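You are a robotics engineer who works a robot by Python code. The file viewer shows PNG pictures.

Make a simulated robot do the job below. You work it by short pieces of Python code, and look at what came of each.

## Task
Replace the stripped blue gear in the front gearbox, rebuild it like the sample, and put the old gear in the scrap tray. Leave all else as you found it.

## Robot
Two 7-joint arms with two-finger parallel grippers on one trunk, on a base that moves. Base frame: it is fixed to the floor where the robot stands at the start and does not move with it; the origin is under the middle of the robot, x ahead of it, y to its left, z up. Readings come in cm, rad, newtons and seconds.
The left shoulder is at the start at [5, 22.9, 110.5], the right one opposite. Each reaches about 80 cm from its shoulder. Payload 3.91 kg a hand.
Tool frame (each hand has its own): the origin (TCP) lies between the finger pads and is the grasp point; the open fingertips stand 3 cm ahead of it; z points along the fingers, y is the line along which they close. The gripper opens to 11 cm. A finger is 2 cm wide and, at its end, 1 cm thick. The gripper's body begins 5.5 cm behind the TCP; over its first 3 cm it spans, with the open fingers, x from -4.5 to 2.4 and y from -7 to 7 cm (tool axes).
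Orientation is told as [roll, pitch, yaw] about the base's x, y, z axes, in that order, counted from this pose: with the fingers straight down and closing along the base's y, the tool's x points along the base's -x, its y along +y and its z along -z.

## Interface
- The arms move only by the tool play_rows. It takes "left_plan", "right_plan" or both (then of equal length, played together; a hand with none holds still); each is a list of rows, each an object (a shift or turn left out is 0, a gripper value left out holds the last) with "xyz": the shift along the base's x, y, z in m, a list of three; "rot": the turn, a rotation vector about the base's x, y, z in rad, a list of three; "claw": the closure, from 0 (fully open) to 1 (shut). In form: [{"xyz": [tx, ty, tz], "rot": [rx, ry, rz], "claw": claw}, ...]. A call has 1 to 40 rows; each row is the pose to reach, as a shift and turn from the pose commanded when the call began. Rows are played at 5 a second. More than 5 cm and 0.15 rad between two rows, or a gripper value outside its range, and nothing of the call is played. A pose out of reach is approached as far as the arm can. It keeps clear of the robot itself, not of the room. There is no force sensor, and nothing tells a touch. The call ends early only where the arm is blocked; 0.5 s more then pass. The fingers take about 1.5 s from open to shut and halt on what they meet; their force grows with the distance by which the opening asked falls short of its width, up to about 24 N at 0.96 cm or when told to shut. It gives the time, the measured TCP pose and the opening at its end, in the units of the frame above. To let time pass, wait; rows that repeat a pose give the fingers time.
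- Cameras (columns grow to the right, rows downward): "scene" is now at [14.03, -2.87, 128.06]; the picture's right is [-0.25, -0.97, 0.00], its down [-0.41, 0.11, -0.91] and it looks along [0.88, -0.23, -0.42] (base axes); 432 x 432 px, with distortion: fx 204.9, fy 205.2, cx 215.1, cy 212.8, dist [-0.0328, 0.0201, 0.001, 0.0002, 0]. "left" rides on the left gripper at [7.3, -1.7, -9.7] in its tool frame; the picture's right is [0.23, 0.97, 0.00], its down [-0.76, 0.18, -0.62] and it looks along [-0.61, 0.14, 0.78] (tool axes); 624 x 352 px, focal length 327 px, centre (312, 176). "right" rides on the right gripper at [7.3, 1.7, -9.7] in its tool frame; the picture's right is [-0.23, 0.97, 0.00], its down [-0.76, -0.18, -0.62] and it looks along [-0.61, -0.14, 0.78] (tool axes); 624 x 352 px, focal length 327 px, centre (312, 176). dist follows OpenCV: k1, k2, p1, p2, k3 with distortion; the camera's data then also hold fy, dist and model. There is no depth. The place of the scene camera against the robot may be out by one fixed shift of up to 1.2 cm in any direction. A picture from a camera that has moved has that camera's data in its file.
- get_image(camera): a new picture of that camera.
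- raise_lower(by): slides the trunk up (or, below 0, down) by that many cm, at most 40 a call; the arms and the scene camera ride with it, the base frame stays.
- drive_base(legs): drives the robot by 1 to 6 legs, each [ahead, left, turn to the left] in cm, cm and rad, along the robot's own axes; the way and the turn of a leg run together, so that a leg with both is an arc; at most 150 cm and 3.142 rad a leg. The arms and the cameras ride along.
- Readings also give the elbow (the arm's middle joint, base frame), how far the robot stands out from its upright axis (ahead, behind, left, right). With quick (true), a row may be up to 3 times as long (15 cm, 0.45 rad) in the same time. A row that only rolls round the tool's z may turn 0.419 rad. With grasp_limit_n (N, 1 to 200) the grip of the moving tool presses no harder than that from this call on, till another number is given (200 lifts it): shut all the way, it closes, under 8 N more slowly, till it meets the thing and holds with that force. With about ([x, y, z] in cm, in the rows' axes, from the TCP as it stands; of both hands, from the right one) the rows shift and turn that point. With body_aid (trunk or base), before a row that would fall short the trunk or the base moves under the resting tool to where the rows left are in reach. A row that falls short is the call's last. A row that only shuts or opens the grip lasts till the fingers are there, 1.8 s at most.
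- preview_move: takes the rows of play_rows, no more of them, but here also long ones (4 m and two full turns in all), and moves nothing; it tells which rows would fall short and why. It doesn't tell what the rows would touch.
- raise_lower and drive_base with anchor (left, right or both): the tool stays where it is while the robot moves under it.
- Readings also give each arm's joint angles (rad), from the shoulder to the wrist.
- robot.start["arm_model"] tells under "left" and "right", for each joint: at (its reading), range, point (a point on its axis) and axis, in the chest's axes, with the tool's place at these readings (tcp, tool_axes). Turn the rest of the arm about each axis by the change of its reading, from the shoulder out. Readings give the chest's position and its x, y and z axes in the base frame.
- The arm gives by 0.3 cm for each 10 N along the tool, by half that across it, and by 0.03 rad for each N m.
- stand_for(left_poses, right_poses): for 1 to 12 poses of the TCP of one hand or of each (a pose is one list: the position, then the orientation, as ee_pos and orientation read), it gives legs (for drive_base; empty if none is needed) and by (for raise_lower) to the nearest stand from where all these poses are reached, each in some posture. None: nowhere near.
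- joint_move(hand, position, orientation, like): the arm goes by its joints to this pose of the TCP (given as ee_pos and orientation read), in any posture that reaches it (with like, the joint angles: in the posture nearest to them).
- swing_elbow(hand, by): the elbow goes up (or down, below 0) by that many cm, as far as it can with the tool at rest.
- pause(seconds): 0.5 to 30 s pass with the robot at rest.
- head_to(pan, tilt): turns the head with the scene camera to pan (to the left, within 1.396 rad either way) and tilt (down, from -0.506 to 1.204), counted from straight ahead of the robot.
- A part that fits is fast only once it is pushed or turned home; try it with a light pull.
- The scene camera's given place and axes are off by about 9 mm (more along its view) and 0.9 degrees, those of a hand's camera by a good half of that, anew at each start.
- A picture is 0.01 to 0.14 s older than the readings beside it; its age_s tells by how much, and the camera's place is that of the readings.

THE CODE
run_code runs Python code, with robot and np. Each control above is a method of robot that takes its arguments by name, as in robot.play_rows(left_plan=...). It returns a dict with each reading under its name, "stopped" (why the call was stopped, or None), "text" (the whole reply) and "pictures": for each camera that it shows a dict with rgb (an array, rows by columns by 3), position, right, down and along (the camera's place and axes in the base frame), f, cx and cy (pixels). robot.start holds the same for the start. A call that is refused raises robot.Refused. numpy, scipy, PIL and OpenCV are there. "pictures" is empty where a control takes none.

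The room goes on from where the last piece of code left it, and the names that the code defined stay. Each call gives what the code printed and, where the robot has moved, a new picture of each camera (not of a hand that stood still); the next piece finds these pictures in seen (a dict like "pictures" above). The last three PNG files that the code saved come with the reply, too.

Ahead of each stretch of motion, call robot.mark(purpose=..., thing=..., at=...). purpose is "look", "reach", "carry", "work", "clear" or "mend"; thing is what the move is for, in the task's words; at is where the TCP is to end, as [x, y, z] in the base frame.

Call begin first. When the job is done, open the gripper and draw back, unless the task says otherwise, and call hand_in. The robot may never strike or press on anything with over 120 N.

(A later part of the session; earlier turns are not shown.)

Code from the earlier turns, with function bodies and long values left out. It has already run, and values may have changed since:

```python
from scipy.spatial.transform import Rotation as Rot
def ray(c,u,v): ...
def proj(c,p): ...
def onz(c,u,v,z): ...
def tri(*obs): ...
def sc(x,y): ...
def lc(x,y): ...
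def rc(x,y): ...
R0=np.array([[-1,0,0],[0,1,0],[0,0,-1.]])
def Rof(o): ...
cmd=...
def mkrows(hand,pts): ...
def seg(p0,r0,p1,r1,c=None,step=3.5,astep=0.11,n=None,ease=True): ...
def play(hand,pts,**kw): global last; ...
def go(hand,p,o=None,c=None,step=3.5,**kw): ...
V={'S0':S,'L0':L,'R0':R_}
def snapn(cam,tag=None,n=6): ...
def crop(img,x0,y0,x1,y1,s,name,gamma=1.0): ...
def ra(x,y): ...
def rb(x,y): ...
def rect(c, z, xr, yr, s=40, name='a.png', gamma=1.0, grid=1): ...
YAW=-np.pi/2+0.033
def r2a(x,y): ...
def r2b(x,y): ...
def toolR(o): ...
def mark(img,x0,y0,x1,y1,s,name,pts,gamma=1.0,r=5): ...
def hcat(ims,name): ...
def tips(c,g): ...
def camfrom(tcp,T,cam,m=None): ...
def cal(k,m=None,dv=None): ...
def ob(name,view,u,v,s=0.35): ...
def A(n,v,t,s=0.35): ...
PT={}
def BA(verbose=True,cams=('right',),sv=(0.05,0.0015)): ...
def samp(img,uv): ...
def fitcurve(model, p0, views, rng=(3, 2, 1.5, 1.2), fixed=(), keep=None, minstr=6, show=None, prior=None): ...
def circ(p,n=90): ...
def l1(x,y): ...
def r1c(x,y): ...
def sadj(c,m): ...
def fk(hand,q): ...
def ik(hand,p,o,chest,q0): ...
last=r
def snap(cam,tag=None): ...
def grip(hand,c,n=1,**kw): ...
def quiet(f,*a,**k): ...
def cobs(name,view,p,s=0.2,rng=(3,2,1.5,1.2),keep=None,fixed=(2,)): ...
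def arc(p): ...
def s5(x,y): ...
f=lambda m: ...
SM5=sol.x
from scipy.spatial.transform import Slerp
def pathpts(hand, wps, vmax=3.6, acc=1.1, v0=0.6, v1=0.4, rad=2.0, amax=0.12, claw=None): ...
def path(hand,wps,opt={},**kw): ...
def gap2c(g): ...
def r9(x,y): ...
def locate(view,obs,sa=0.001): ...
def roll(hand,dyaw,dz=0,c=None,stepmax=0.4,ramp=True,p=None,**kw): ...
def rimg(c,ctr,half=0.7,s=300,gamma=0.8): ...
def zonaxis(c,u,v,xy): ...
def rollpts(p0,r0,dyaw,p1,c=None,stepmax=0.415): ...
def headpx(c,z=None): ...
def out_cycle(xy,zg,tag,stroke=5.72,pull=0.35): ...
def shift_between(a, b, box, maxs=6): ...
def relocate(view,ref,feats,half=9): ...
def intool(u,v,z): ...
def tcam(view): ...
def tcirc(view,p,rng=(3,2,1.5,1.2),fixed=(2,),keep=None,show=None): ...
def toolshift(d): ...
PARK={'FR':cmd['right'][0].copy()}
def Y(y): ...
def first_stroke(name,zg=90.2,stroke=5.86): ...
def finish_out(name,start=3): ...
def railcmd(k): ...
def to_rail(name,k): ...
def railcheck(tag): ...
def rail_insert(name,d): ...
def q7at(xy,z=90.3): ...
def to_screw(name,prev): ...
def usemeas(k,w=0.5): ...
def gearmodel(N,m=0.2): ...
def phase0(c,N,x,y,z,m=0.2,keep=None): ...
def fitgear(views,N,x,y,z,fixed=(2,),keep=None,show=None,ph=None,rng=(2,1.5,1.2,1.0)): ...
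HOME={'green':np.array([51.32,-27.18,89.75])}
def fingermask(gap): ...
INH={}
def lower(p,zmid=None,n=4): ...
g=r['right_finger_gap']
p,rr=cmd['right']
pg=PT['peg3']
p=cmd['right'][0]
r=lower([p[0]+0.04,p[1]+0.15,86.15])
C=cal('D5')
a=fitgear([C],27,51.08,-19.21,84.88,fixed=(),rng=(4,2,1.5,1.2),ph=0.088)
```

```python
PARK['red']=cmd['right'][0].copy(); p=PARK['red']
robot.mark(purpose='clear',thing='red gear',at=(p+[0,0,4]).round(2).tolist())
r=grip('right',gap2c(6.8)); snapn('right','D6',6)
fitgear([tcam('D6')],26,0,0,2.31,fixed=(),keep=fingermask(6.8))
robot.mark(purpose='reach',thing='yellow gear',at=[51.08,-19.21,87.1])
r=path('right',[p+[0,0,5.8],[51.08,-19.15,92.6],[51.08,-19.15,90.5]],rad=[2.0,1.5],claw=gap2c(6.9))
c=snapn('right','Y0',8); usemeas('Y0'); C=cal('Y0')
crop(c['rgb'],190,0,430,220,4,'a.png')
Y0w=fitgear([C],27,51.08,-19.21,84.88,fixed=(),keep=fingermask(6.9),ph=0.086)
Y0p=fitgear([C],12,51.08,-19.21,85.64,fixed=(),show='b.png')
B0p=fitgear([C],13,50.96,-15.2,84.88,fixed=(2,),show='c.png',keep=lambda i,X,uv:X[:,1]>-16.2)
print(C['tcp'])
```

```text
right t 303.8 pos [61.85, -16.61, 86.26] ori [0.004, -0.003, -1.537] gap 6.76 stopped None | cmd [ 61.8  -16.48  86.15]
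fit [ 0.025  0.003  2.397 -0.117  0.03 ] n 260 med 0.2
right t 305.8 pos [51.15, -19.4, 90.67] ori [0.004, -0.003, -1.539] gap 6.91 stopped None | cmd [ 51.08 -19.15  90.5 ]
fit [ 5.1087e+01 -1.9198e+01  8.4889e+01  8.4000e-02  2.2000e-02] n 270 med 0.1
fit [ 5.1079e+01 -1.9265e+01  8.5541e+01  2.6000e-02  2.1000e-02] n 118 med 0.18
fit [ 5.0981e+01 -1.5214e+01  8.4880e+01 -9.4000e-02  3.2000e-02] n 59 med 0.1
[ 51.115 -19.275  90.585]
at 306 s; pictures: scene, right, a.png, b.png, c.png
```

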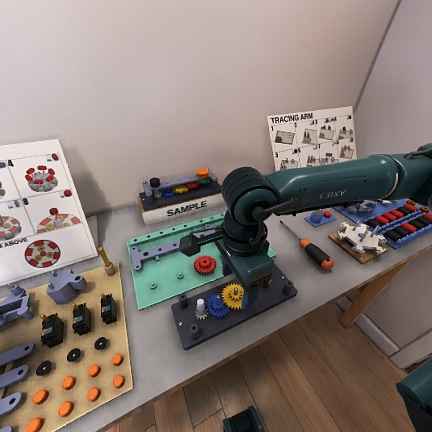

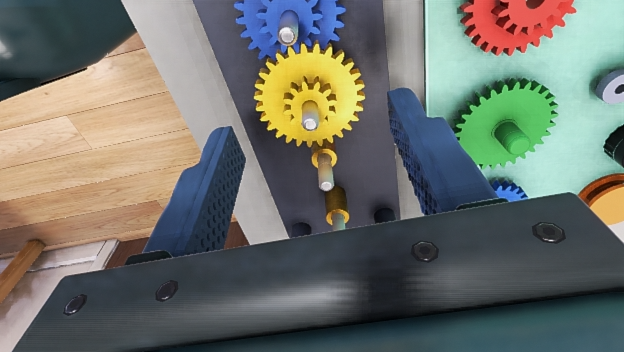

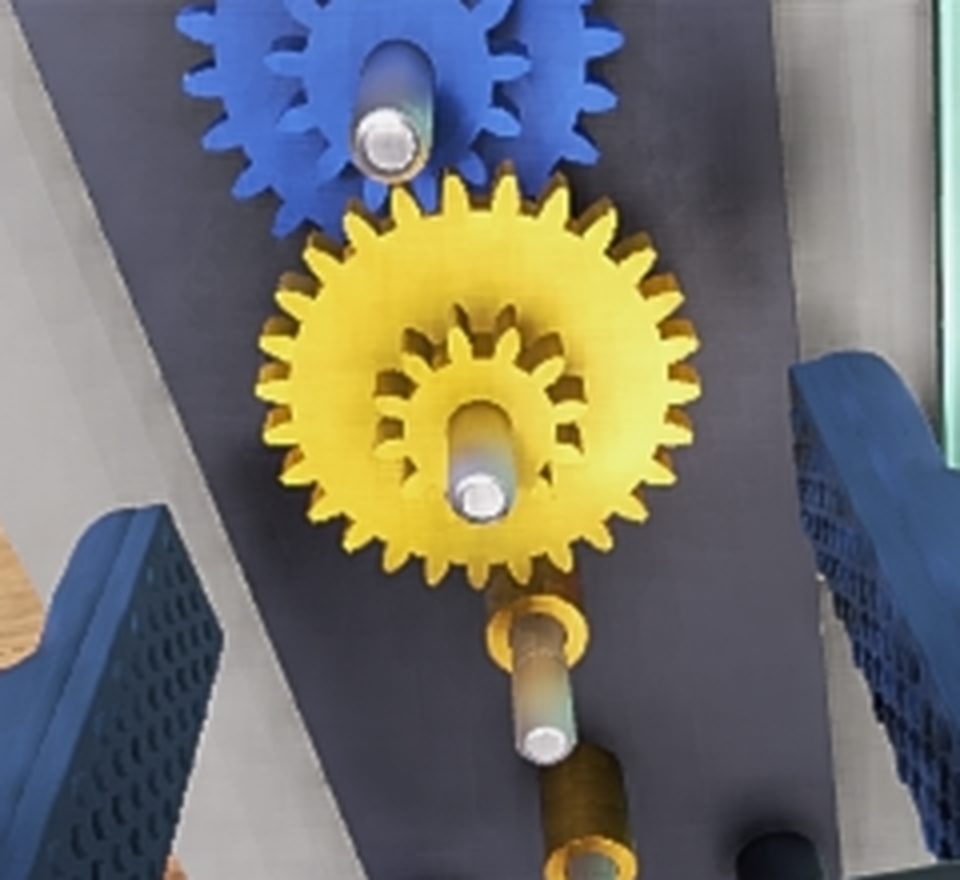

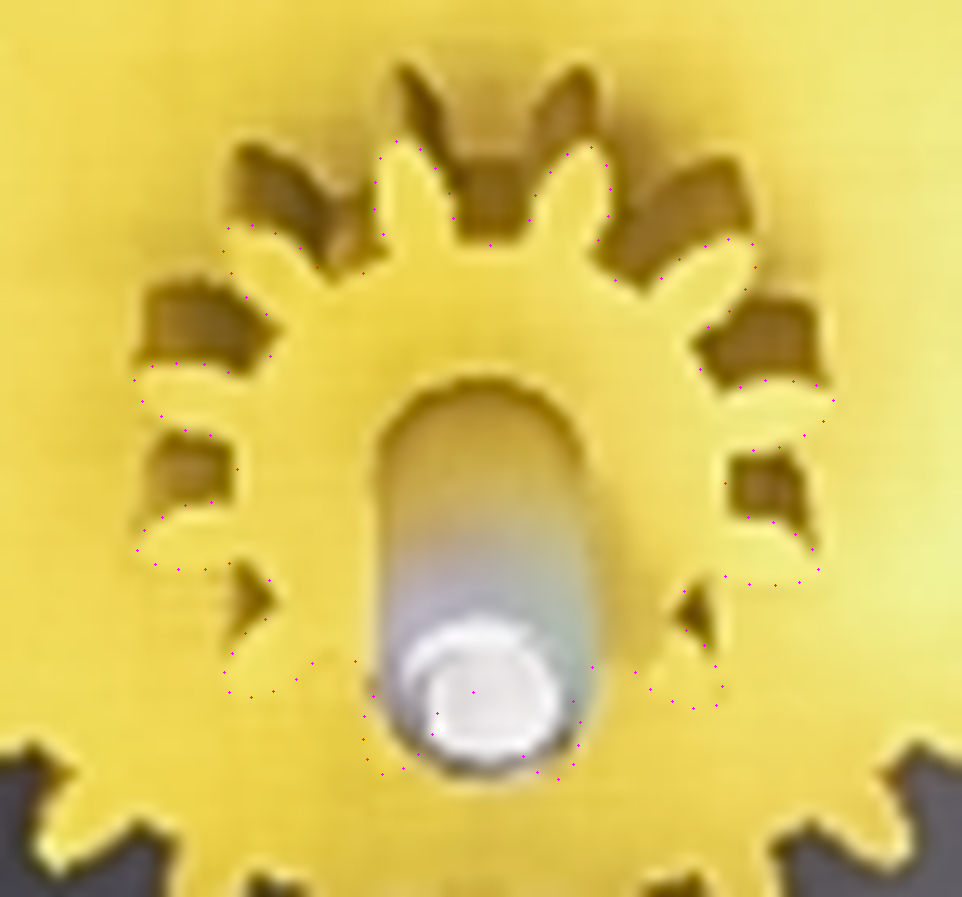

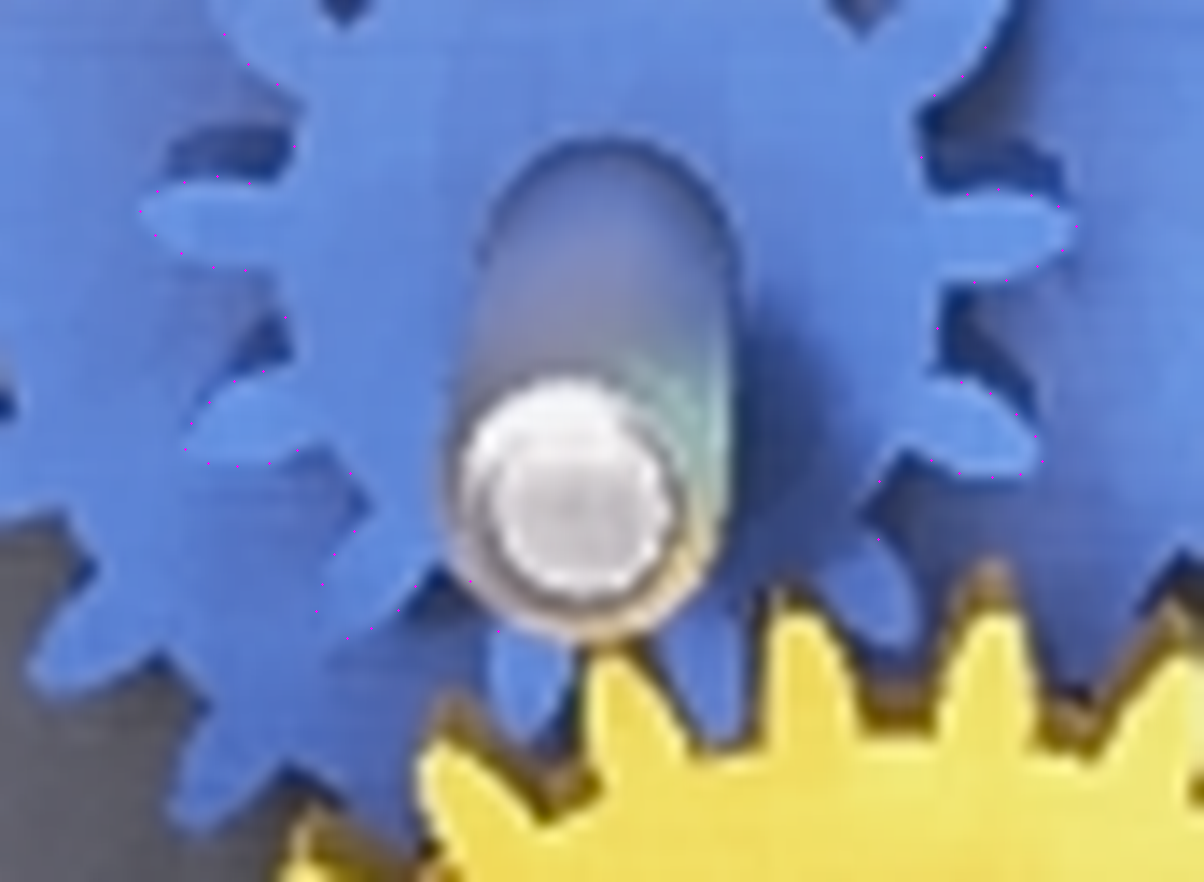

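```python
HOME['yellow']=np.array([51.05,-19.08,87.1])
r=path('right',[HOME['yellow']],vmax=1.3,claw=gap2c(6.8))
c=snapn('right','Y1',4)
robot.mark(purpose='carry',thing='yellow gear to a peg of the mat',at=[61.6,-10.2,86.1])
r=grip('right',1.0,grasp_limit_n=15); c=snapn('right','Y2',6); g=r['right_finger_gap']
p,rr=cmd['right']
r=play('right',seg(p,rr,p+[0,0,1.0],rr,n=3,ease=False)+seg(p+[0,0,1.0],rr,p+[0,0,5.4],rr,n=5,ease=False))
c=snapn('right','Y3',6)
for k in('Y1','Y2','Y3'):
    a=fitgear([tcam(k)],27,0,0,2.28,fixed=(),keep=fingermask(g if k!='Y1' else 6.8))
INH['yellow']=a
hcat([mark(V[k]['rgb'],220,0,410,210,3,None,[]) for k in('Y2','Y3')],'a.png')
```

```text
right t 306.9 pos [51.04, -19.12, 87.22] ori [0.004, -0.005, -1.537] gap 6.91 stopped None | cmd [ 51.05 -19.08  87.1 ]
right t 307.9 pos [51.05, -19.13, 87.23] ori [0.0, -0.002, -1.533] gap 5.68 stopped None | cmd [ 51.05 -19.08  87.1 ]
right t 309.9 pos [50.98, -19.17, 92.65] ori [0.0, -0.002, -1.533] gap 5.68 stopped None | cmd [ 51.05 -19.08  92.5 ]
fit [-0.038 -0.014  2.305 -0.111  0.027] n 267 med 0.1
fit [-0.033  0.006  2.304 -0.111  0.027] n 231 med 0.1
fit [-0.029  0.008  2.295 -0.111  0.029] n 231 med 0.1
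at 310 s; pictures: scene, right, a.png
```

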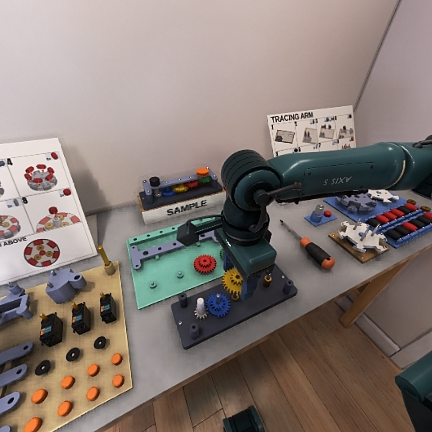

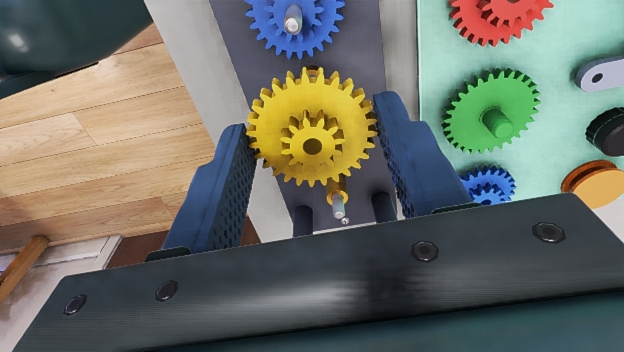

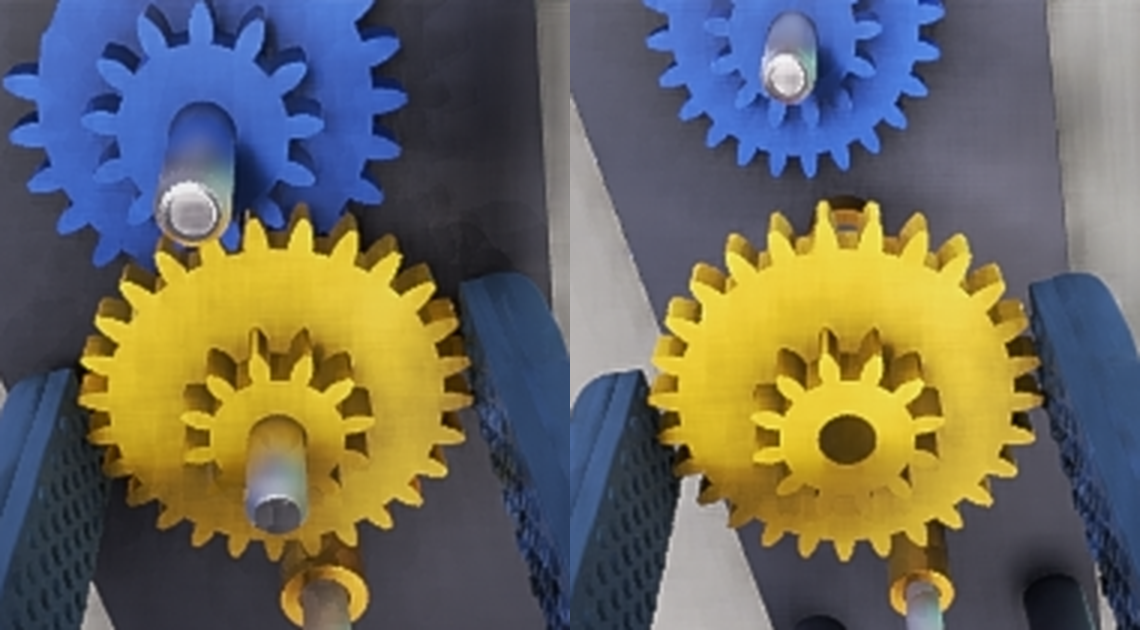

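```python
r=path('right',[[57.5,-13.6,92.6],[61.6,-10.07,91.3],[61.6,-10.07,87.3]],rad=[2,2.0])
c=snapn('right','Y4',8); usemeas('Y4'); C=cal('Y4'); print(C['tcp'])
B0w=fitgear([cal('Y3')],24,50.96,-15.2,84.12,fixed=(2,),keep=lambda i,X,uv:X[:,1]<-14.5)
a=fitgear([C],24,50.96,-15.2,84.12,fixed=(),rng=(4,2,1.5,1.2),ph=B0w[3],keep=lambda i,X,uv:(X[:,0]>50.6)|(X[:,1]<-15.5),show='a.png')
print('hand',C['tcp']-(a[:3]-[50.96,-15.2,84.12]))
q=quiet(fitcurve,lambda p:circ(p,48),[61.46,-3.75,83.07,0.8],[C],fixed=(2,3),rng=(4,2,1.5)); print(q)
Rp=fitgear([cal('Y3')],26,61.8,-16.6,83.82,fixed=(2,));a=fitgear([C],26,61.8,-16.6,83.82,fixed=(2,),keep=fingermask(5.68),ph=Rp[3])
```

```text
right t 311.9 pos [61.63, -10.14, 87.4] ori [0.0, -0.002, -1.533] gap 5.68 stopped None | cmd [ 61.6  -10.07  87.3 ]
[ 61.615 -10.105  87.35 ]
fit [ 5.1008e+01 -1.5119e+01  8.4120e+01 -1.0400e-01  3.7000e-02] n 128 med 0.11
fit [ 5.1019e+01 -1.5162e+01  8.4054e+01 -9.9000e-02  2.1000e-02] n 100 med 0.28
hand [ 61.5563888  -10.14329448  87.41591109]
[61.46 -3.75 83.07  0.8 ]
fit [ 6.1769e+01 -1.6497e+01  8.3820e+01  2.9000e-02  4.2000e-02] n 113 med 0.11
fit [ 6.1816e+01 -1.6507e+01  8.3820e+01  3.0000e-02  2.4000e-02] n 157 med 0.11
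at 312 s; pictures: scene, right, a.png
```

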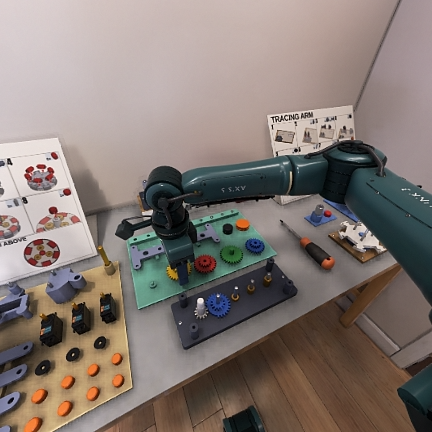

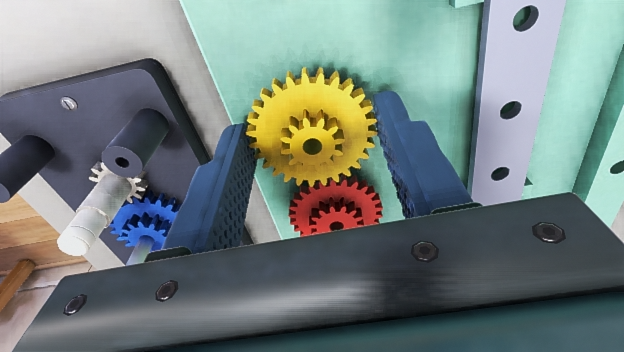

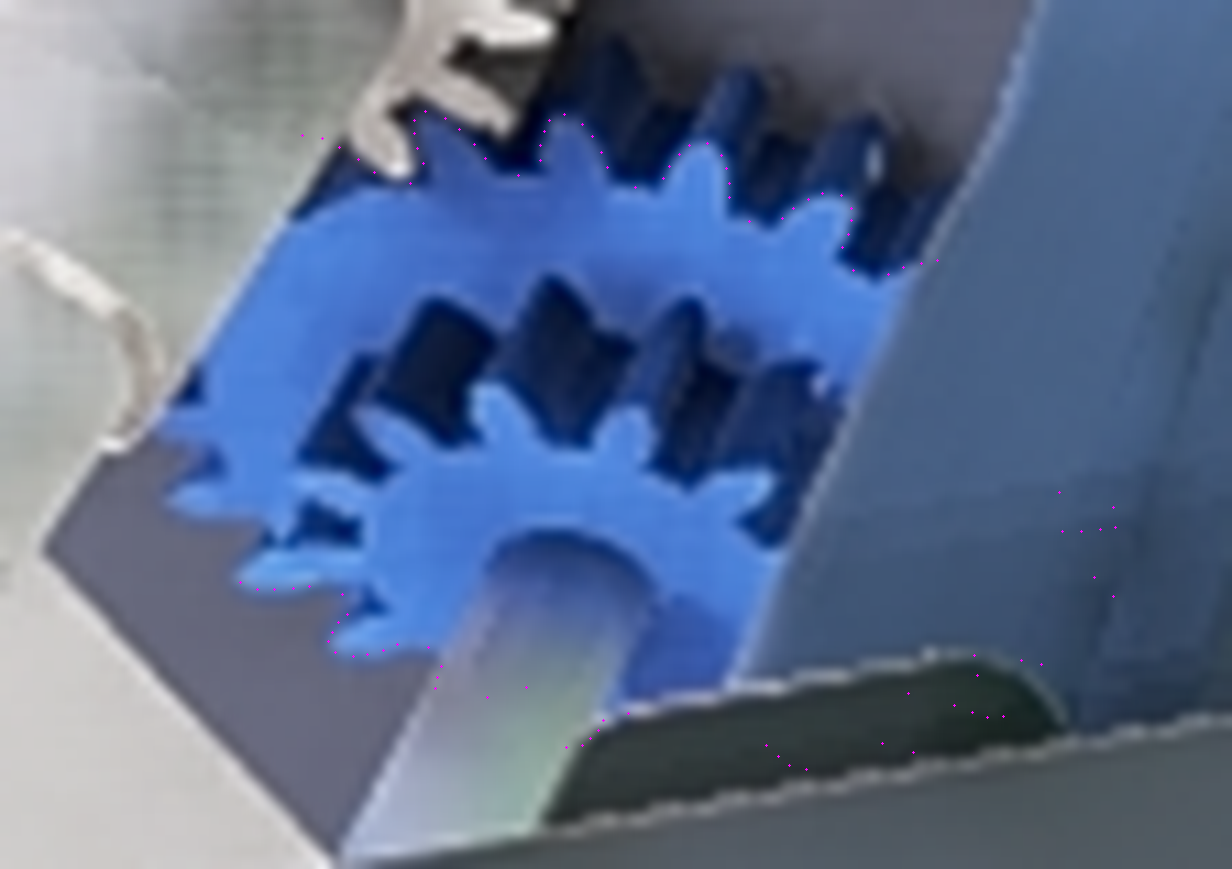

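```python
p=cmd['right'][0]
r=lower([p[0]+0.03,p[1],86.08])
c=snapn('right','Y5',6); usemeas('Y5')
fitgear([tcam('Y5')],27,0,0,2.3,fixed=(),keep=fingermask(5.68))
a=fitgear([cal('Y5')],26,61.8,-16.6,83.82,fixed=(),keep=fingermask(5.68),ph=Rp[3]); print(V['Y5']['tcp'])
```

```text
right t 313.3 pos [61.59, -10.28, 86.17] ori [0.0, -0.002, -1.533] gap 5.68 stopped None | cmd [ 61.63 -10.07  86.08]
fit [-0.038  0.004  2.31  -0.111  0.026] n 233 med 0.1
fit [ 6.1830e+01 -1.6558e+01  8.3822e+01  3.2000e-02  2.3000e-02] n 119 med 0.1
[ 61.61  -10.175  86.125]
at 313 s; pictures: scene, right
```

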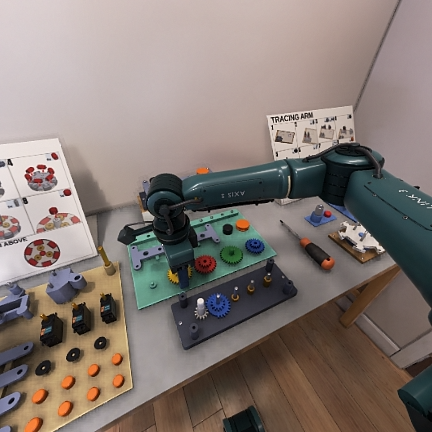

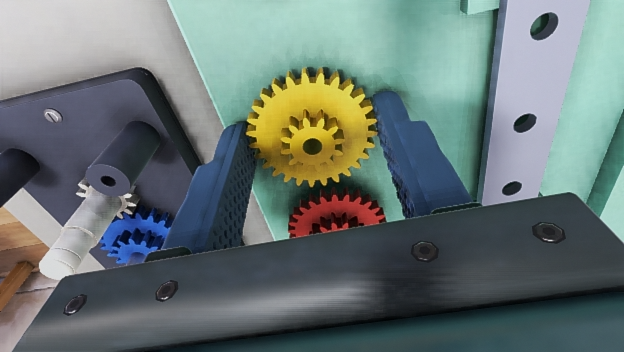

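```python
PARK['yellow']=cmd['right'][0].copy(); p=PARK['yellow']
robot.mark(purpose='clear',thing='yellow gear',at=(p+[0,0,4]).round(2).tolist())
r=grip('right',gap2c(6.9)); snapn('right','Y6',6)
fitgear([tcam('Y6')],27,0,0,2.31,fixed=(),keep=fingermask(6.9))
robot.mark(purpose='reach',thing='stripped blue gear',at=[50.96,-15.2,87.25])
r=path('right',[p+[0,0,6.6],[50.94,-15.1,93.0],[50.94,-15.1,90.8]],rad=[2.0,1.2],claw=lambda f:gap2c(6.9 if f<0.3 else 4.2))
c=snapn('right','O0',8); usemeas('O0'); C=cal('O0')
crop(c['rgb'],190,0,430,220,4,'a.png')
O0w=fitgear([C],24,50.96,-15.2,84.1,fixed=(),keep=fingermask(4.2),ph=-0.1)
O0p=fitgear([C],13,50.96,-15.2,84.86,fixed=(),ph=-0.094)
K0=fitgear([C],12,50.85,-11.62,84.2,fixed=(2,),show='b.png',keep=lambda i,X,uv:(np.abs(X[:,0]-50.85)>0.85)|(X[:,1]>-11.6))
print(C['tcp'])
s=snapn('scene','S8',10); crop(s['rgb'],205,160,285,215,14,'c.png')
```

```text
right t 313.8 pos [61.59, -10.28, 86.17] ori [0.0, -0.002, -1.533] gap 6.89 stopped None | cmd [ 61.63 -10.07  86.08]
fit [-3.400e-02  1.000e-03  2.312e+00 -1.100e-01  2.500e-02] n 270 med 0.1
right t 316.2 pos [50.91, -15.17, 90.87] ori [0.002, -0.004, -1.533] gap 4.18 stopped None | cmd [ 50.94 -15.1   90.8 ]
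fit [ 5.0943e+01 -1.5158e+01  8.4060e+01 -1.0000e-01  2.7000e-02] n 193 med 0.1
fit [ 5.0940e+01 -1.5177e+01  8.4811e+01 -9.0000e-02  2.7000e-02] n 123 med 0.11
fit [ 5.0846e+01 -1.1533e+01  8.4200e+01  3.2000e-02  2.5000e-02] n 65 med 0.11
[ 50.925 -15.135  90.835]
at 316 s; pictures: scene, right, a.png, b.png, c.png
```

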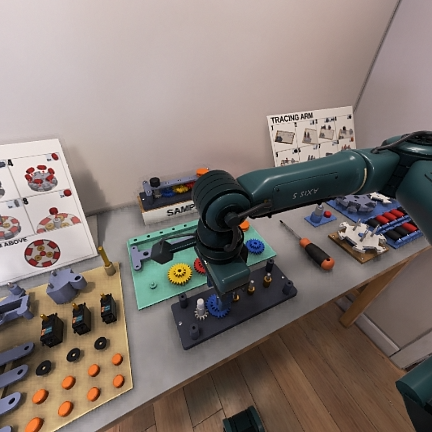

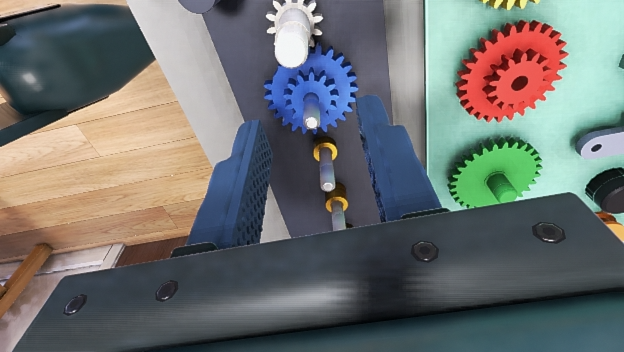

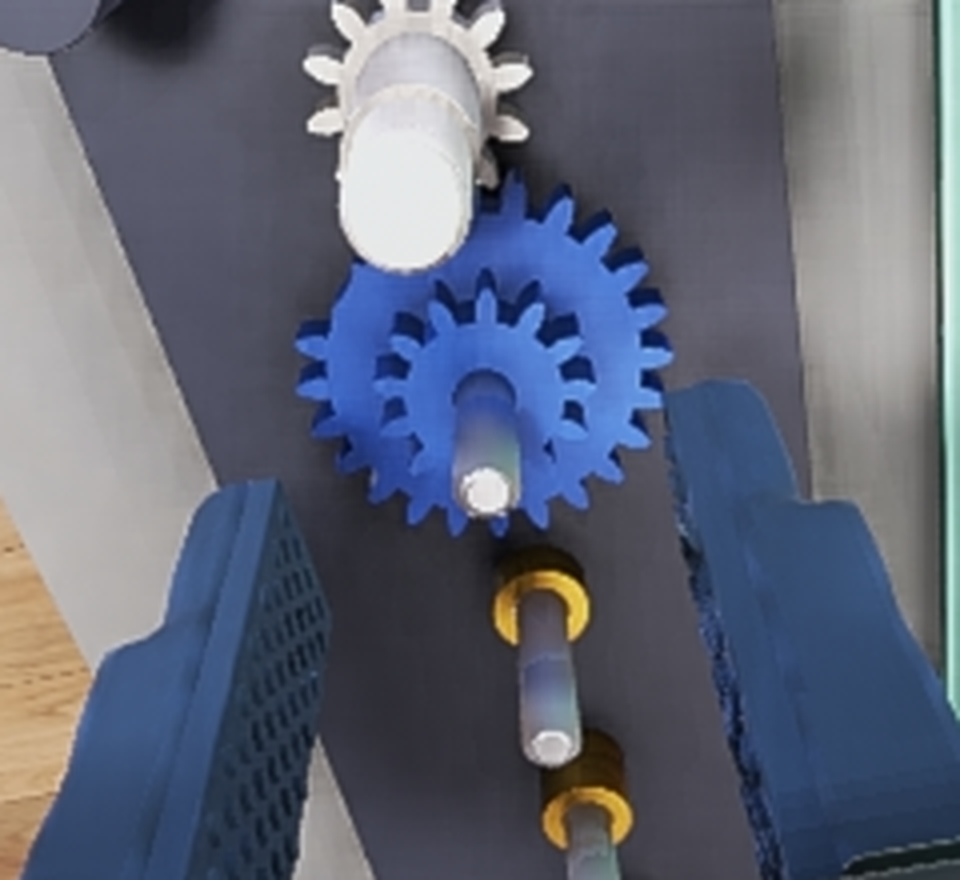

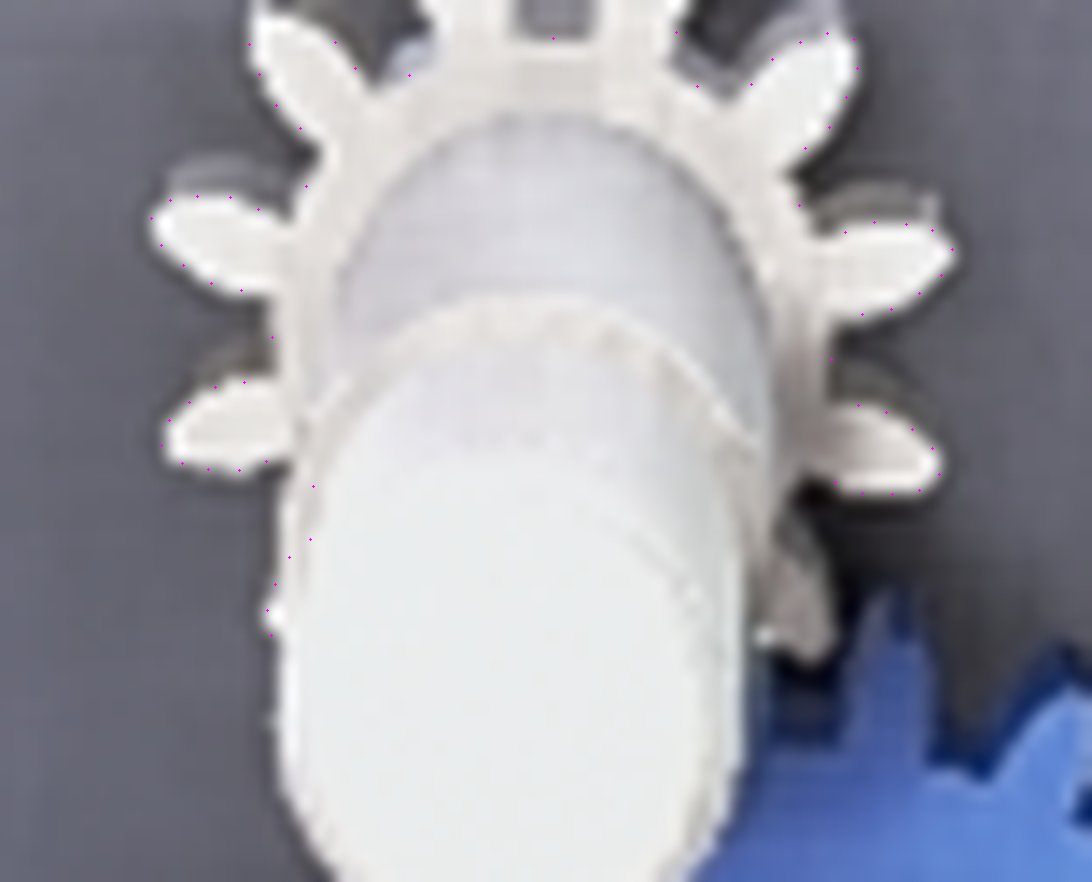

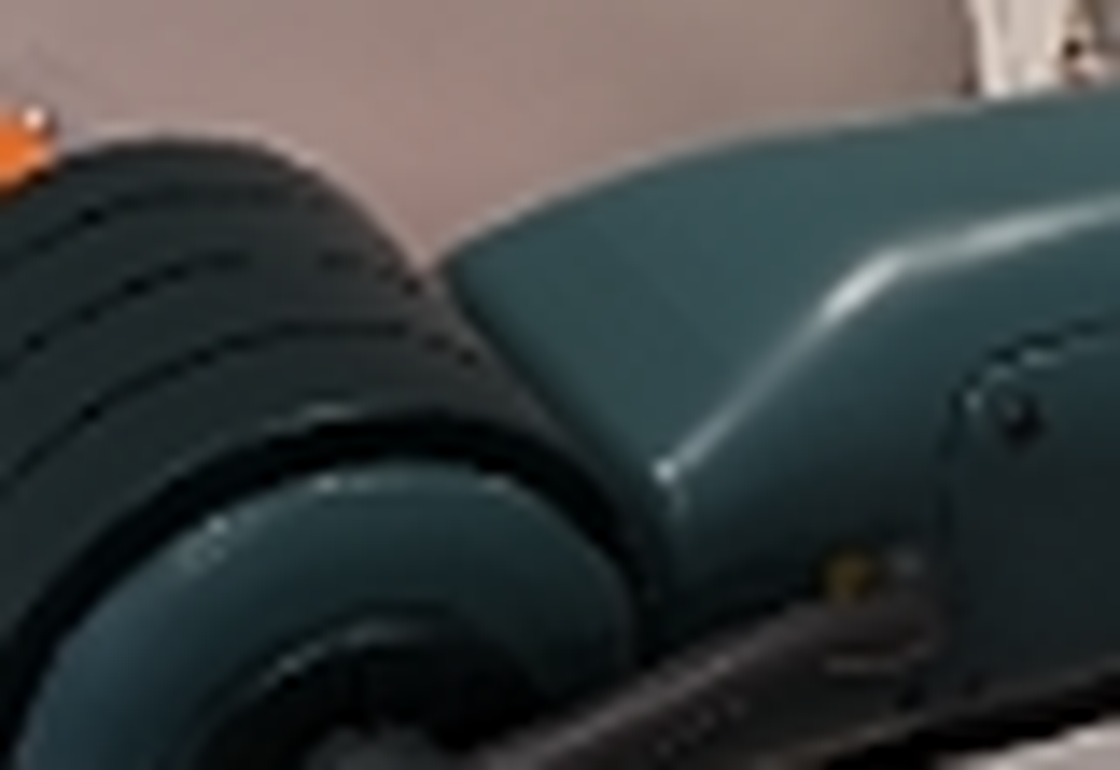

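```python
HOME['blue']=np.array([50.95,-15.12,87.2])
r=path('right',[HOME['blue']],vmax=1.3,claw=gap2c(4.0))
c=snapn('right','O1',4)
robot.mark(purpose='carry',thing='stripped blue gear to the scrap tray',at=[88.3,-42.3,86.5])
r=grip('right',1.0,grasp_limit_n=18); c=snapn('right','O2',6); g=r['right_finger_gap']
p,rr=cmd['right']
r=play('right',seg(p,rr,p+[0,0,1.0],rr,n=3,ease=False)+seg(p+[0,0,1.0],rr,p+[0,0,6],rr,n=5,ease=False))
c=snapn('right','O3',6)
for k in('O1','O2','O3'):
    a=fitgear([tcam(k)],24,0,0,3.17,fixed=(),keep=fingermask(g if k!='O1' else 4.0))
hcat([mark(V[k]['rgb'],220,0,410,210,3,None,[]) for k in('O2','O3')],'a.png')
S6=sadj(V['S6'],SM5); S5c=sadj(V['S5'],SM5)
s=V['S6']
rect(sadj(V['S7'],SM5),85.0,(78,100),(-56,-28),40,'b.png',grid=2)
rect(cal('R27'),85.0,(78,100),(-56,-28),40,'c.png',grid=2)
```

```text
right t 317.4 pos [50.83, -15.26, 87.18] ori [0.002, -0.004, -1.533] gap 3.98 stopped None | cmd [ 50.95 -15.12  87.2 ]
right t 318.4 pos [50.83, -15.26, 87.18] ori [0.002, -0.004, -1.533] gap 2.83 stopped None | cmd [ 50.95 -15.12  87.2 ]
right t 320.5 pos [50.93, -15.17, 93.32] ori [0.002, -0.004, -1.533] gap 2.83 stopped None | cmd [ 50.95 -15.12  93.2 ]
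fit [ 0.011  0.041  3.185 -0.124  0.028] n 113 med 0.11
fit [ 6.000e-03  1.000e-03  3.196e+00 -1.220e-01  2.900e-02] n 86 med 0.22
fit [-0.    -0.     3.208 -0.123  0.03 ] n 99 med 0.12
at 320 s; pictures: scene, right, a.png, b.png, c.png
```

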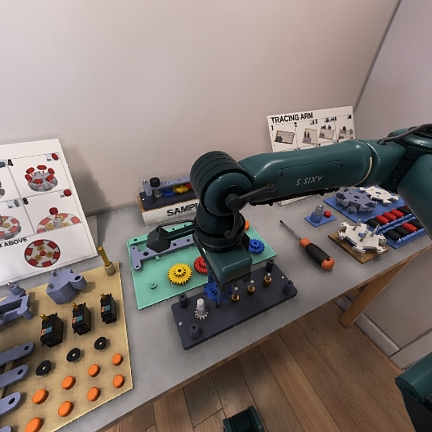

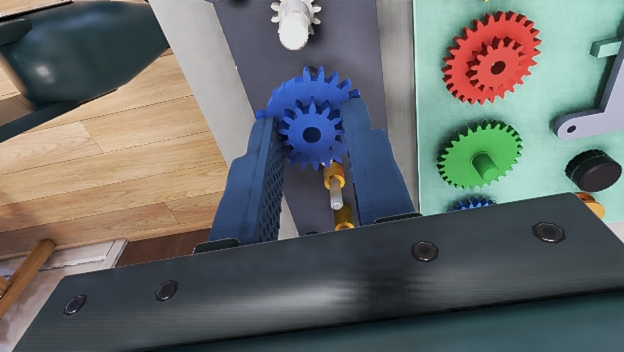

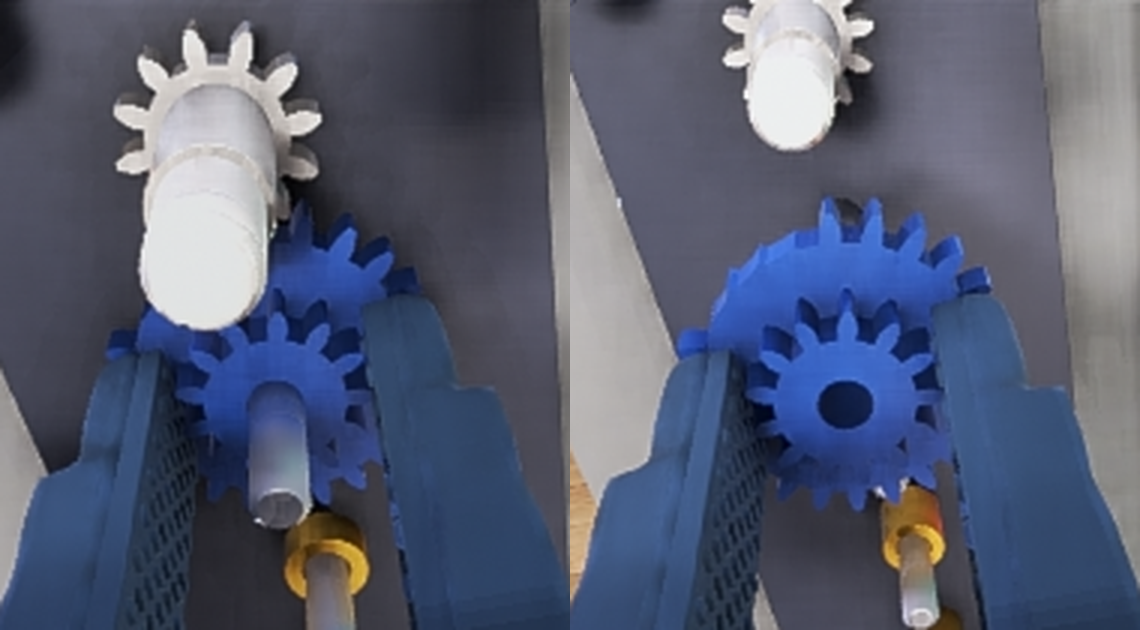

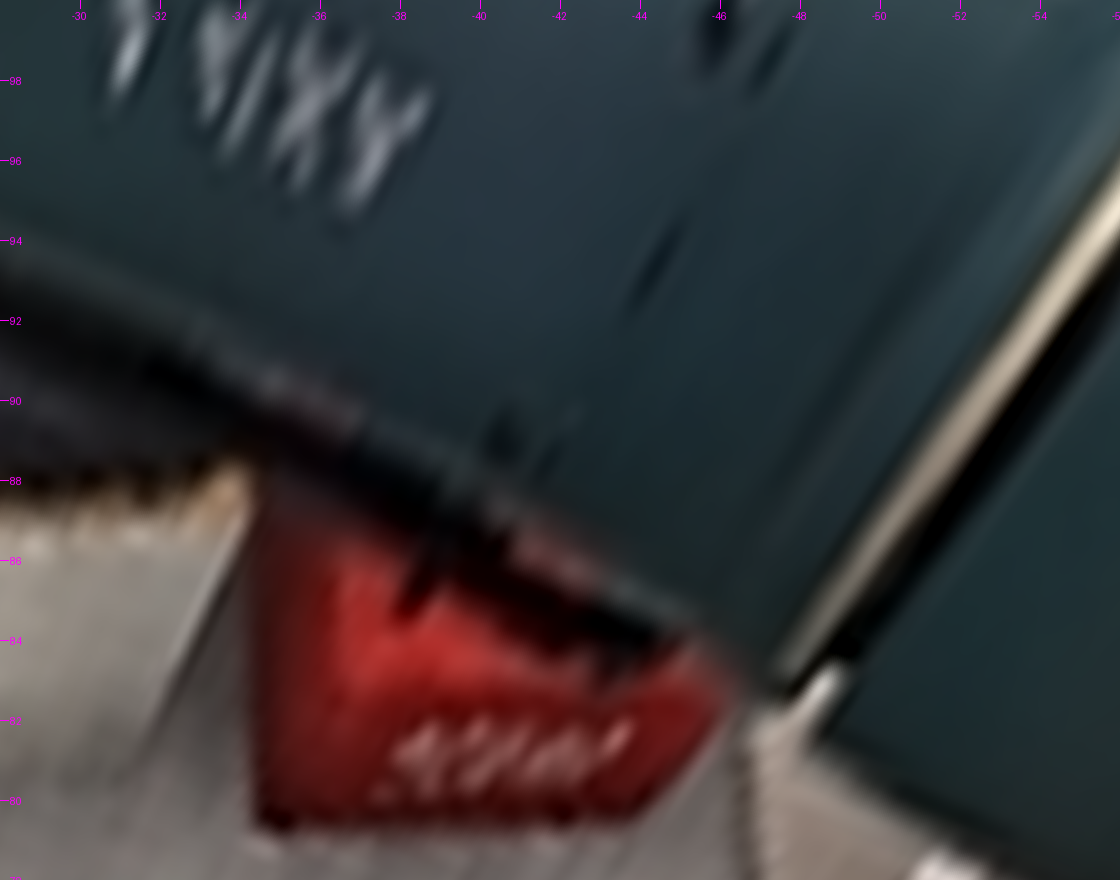

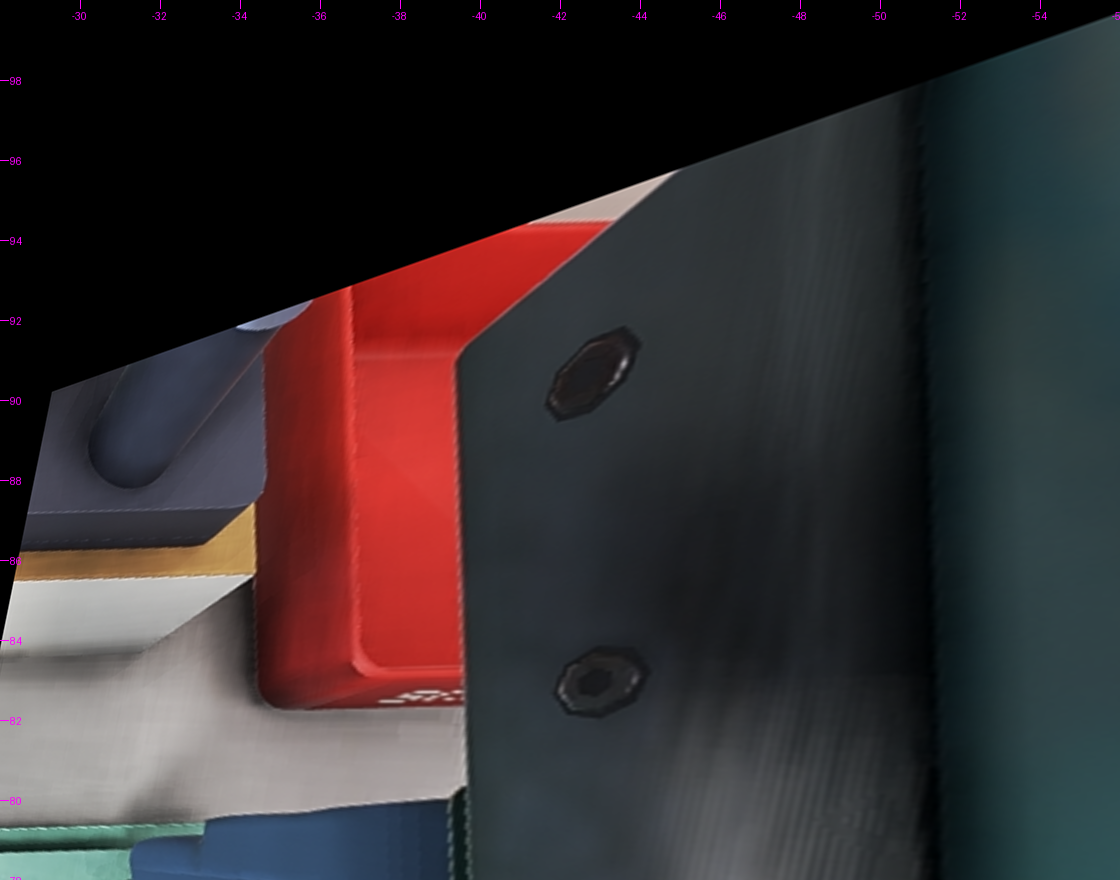

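```python
th=0.38; be=-0.26
RT=Rot.from_rotvec(np.array([np.sin(be),-np.cos(be),0])*th)*Rof(Y(-0.75))
Tt=RT.as_matrix()@R0
gc=np.array([88.0,-42.2]); zt=82.5+3.85*np.cos(th)+2.6*np.sin(th)
PT_TRAY=np.array([*(gc-3.5*Tt[:2,2]),zt]); print(PT_TRAY)
for n,v in dict(cam=[7.3,1.7,-9.7],b1=[2.4,7,-5.5],b2=[2.4,-7,-5.5],b3=[-4.5,7,-5.5],b4=[-4.5,-7,-5.5]).items(): print(n,(PT_TRAY+Tt@v).round(1))
Rm=Slerp([0,1],Rot.concatenate([Rof(Y(YAW)),RT]))(0.6)
pts=pathpts('right',[([70,-33,94],Rm),(PT_TRAY+[-1.0,0.2,5.5],RT),PT_TRAY+[0,0,1.0]],rad=[6,2.5])
print(len(pts),robot.preview_move(right_plan=mkrows('right',pts+[(PT_TRAY,RT,None)]))['text'])
print(ik('right',PT_TRAY,RT.as_euler('xyz'),np.array(last['chest position']),np.array([1.44,0.6,-1.46,0.7,-1.6,1.2,-2.3])))
```

```text
[ 86.74541161 -41.86625246  87.03975207]
cam [ 79.5 -34.8  94. ]
b1 [ 87.7 -34.6  92.6]
b2 [ 78.6 -44.9  90.1]
b3 [ 92.3 -39.2  94.8]
b4 [ 83.2 -49.5  92.4]
17 every row is in reach
(array([ 1.45,  0.57, -1.54,  0.63, -1.73,  1.11, -2.3 ]), np.float64(0.0))
at 320 s; pictures: scene
```

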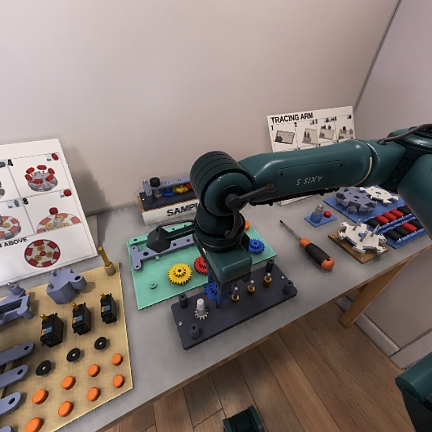

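```python
r=play('right',pts)
c=snapn('right','T0',6); usemeas('T0',1.0); print(r['right_joint angles'])
rect(cal('T0'),82.45,(78,100),(-54,-30),40,'a.png',grid=2)
s=snapn('scene',None,6); crop(s['rgb'],205,150,285,215,12,'b.png')
```

```text
right t 324.3 pos [86.8, -41.89, 88.1] ori [0.192, -0.335, -0.784] gap 2.83 stopped None | cmd [ 86.75 -41.87  88.04]
[1.457, 0.581, -1.52, 0.653, -1.751, 1.124, -2.285]
at 324 s; pictures: scene, right, a.png, b.png
```

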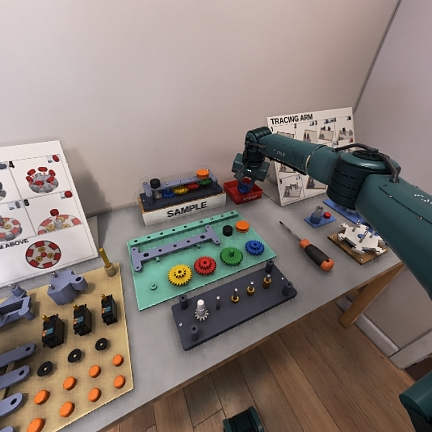

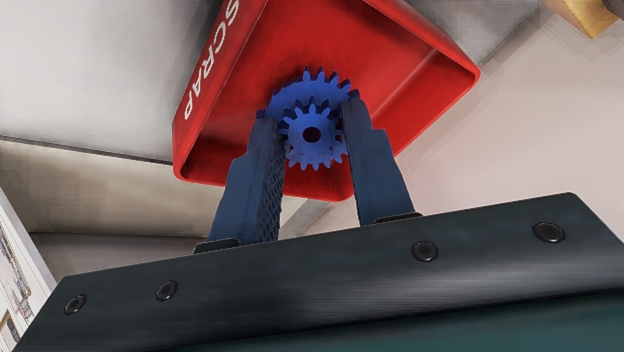

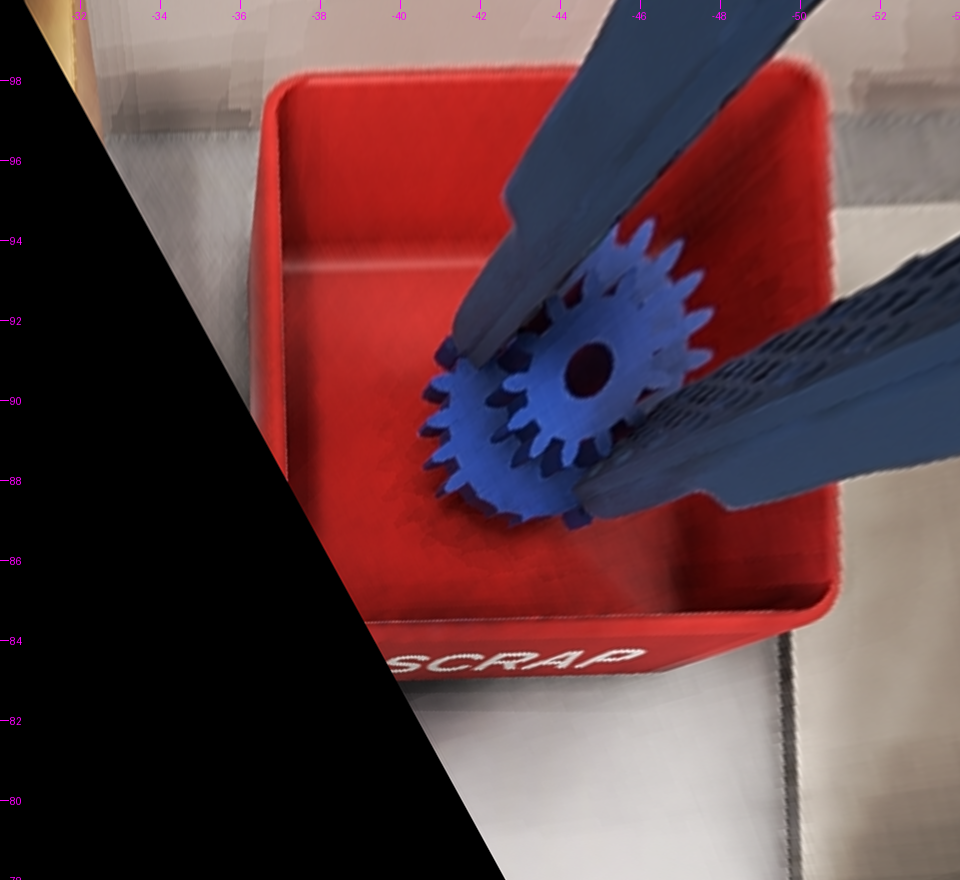

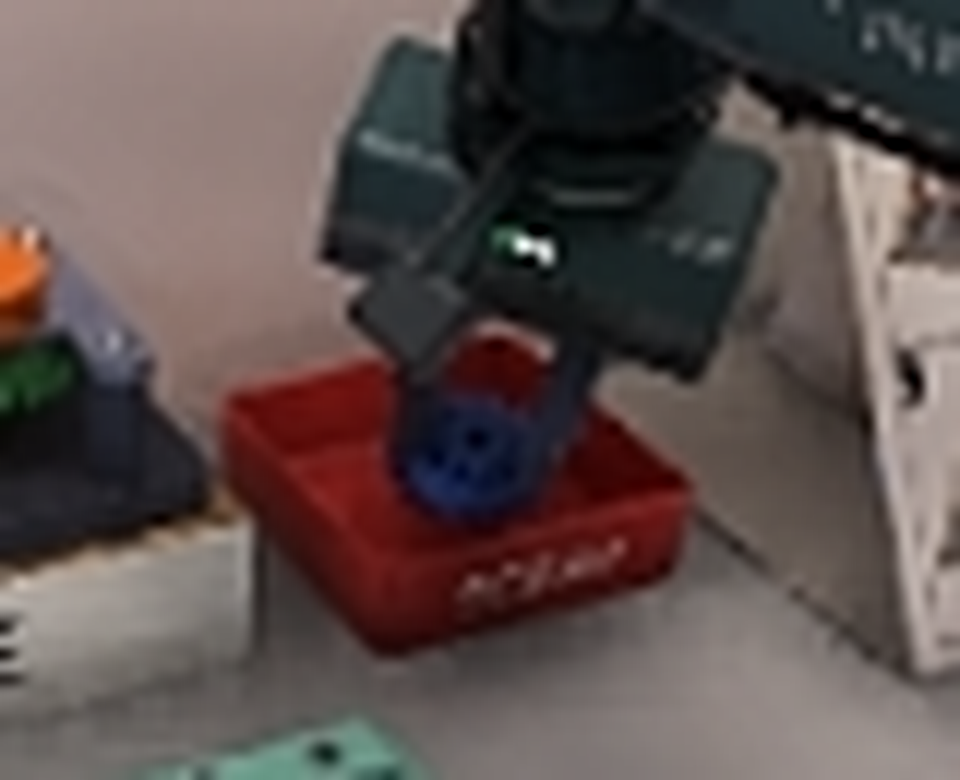

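```python
p,rr=cmd['right']
r=play('right',seg(p,rr,p+[0,0,-1.12],rr,n=3))
robot.mark(purpose='clear',thing='stripped blue gear in the scrap tray',at=(p+[-2,0.5,5]).round(2).tolist())
r=grip('right',gap2c(4.6),n=2)
c=snapn('right','T1',4)
Nw=fitgear([cal('R7'),cal('R24'),cal('G0'),cal('R20')],24,62.21,-30.96,83.85,fixed=(),show='a.png')
Np=fitgear([cal('R7'),cal('R24'),cal('G0'),cal('R20')],13,62.21,-30.96,84.62,fixed=())
wrap=lambda a,P_:(a+P_/2)%P_-P_/2
for k in range(-4,5):
    d=wrap(-0.1-Nw[3],2*np.pi/24)+k*2*np.pi/24
    print(k,'turn',round(d,3),'pinion error',round(wrap(Np[3]+d+0.092,2*np.pi/13),3))
```

```text
right t 325.3 pos [86.71, -41.92, 86.87] ori [0.19, -0.335, -0.784] gap 2.83 stopped None | cmd [ 86.75 -41.87  86.92]
right t 326.3 pos [86.8, -41.88, 86.93] ori [0.19, -0.335, -0.784] gap 4.63 stopped None | cmd [ 86.75 -41.87  86.92]
fit [ 6.2211e+01 -3.0954e+01  8.3819e+01 -1.0400e-01  2.9000e-02] n 948 med 0.2
fit [ 6.2212e+01 -3.0953e+01  8.4623e+01 -9.3000e-02  2.6000e-02] n 515 med 0.2
-4 turn -1.044 pinion error -0.078
-3 turn -0.782 pinion error 0.184
-2 turn -0.52 pinion error -0.038
-1 turn -0.258 pinion error 0.224
0 turn 0.004 pinion error 0.003
1 turn 0.265 pinion error -0.219
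2 turn 0.527 pinion error 0.043
3 turn 0.789 pinion error -0.179
4 turn 1.051 pinion error 0.083
at 326 s; pictures: scene, right, a.png
```

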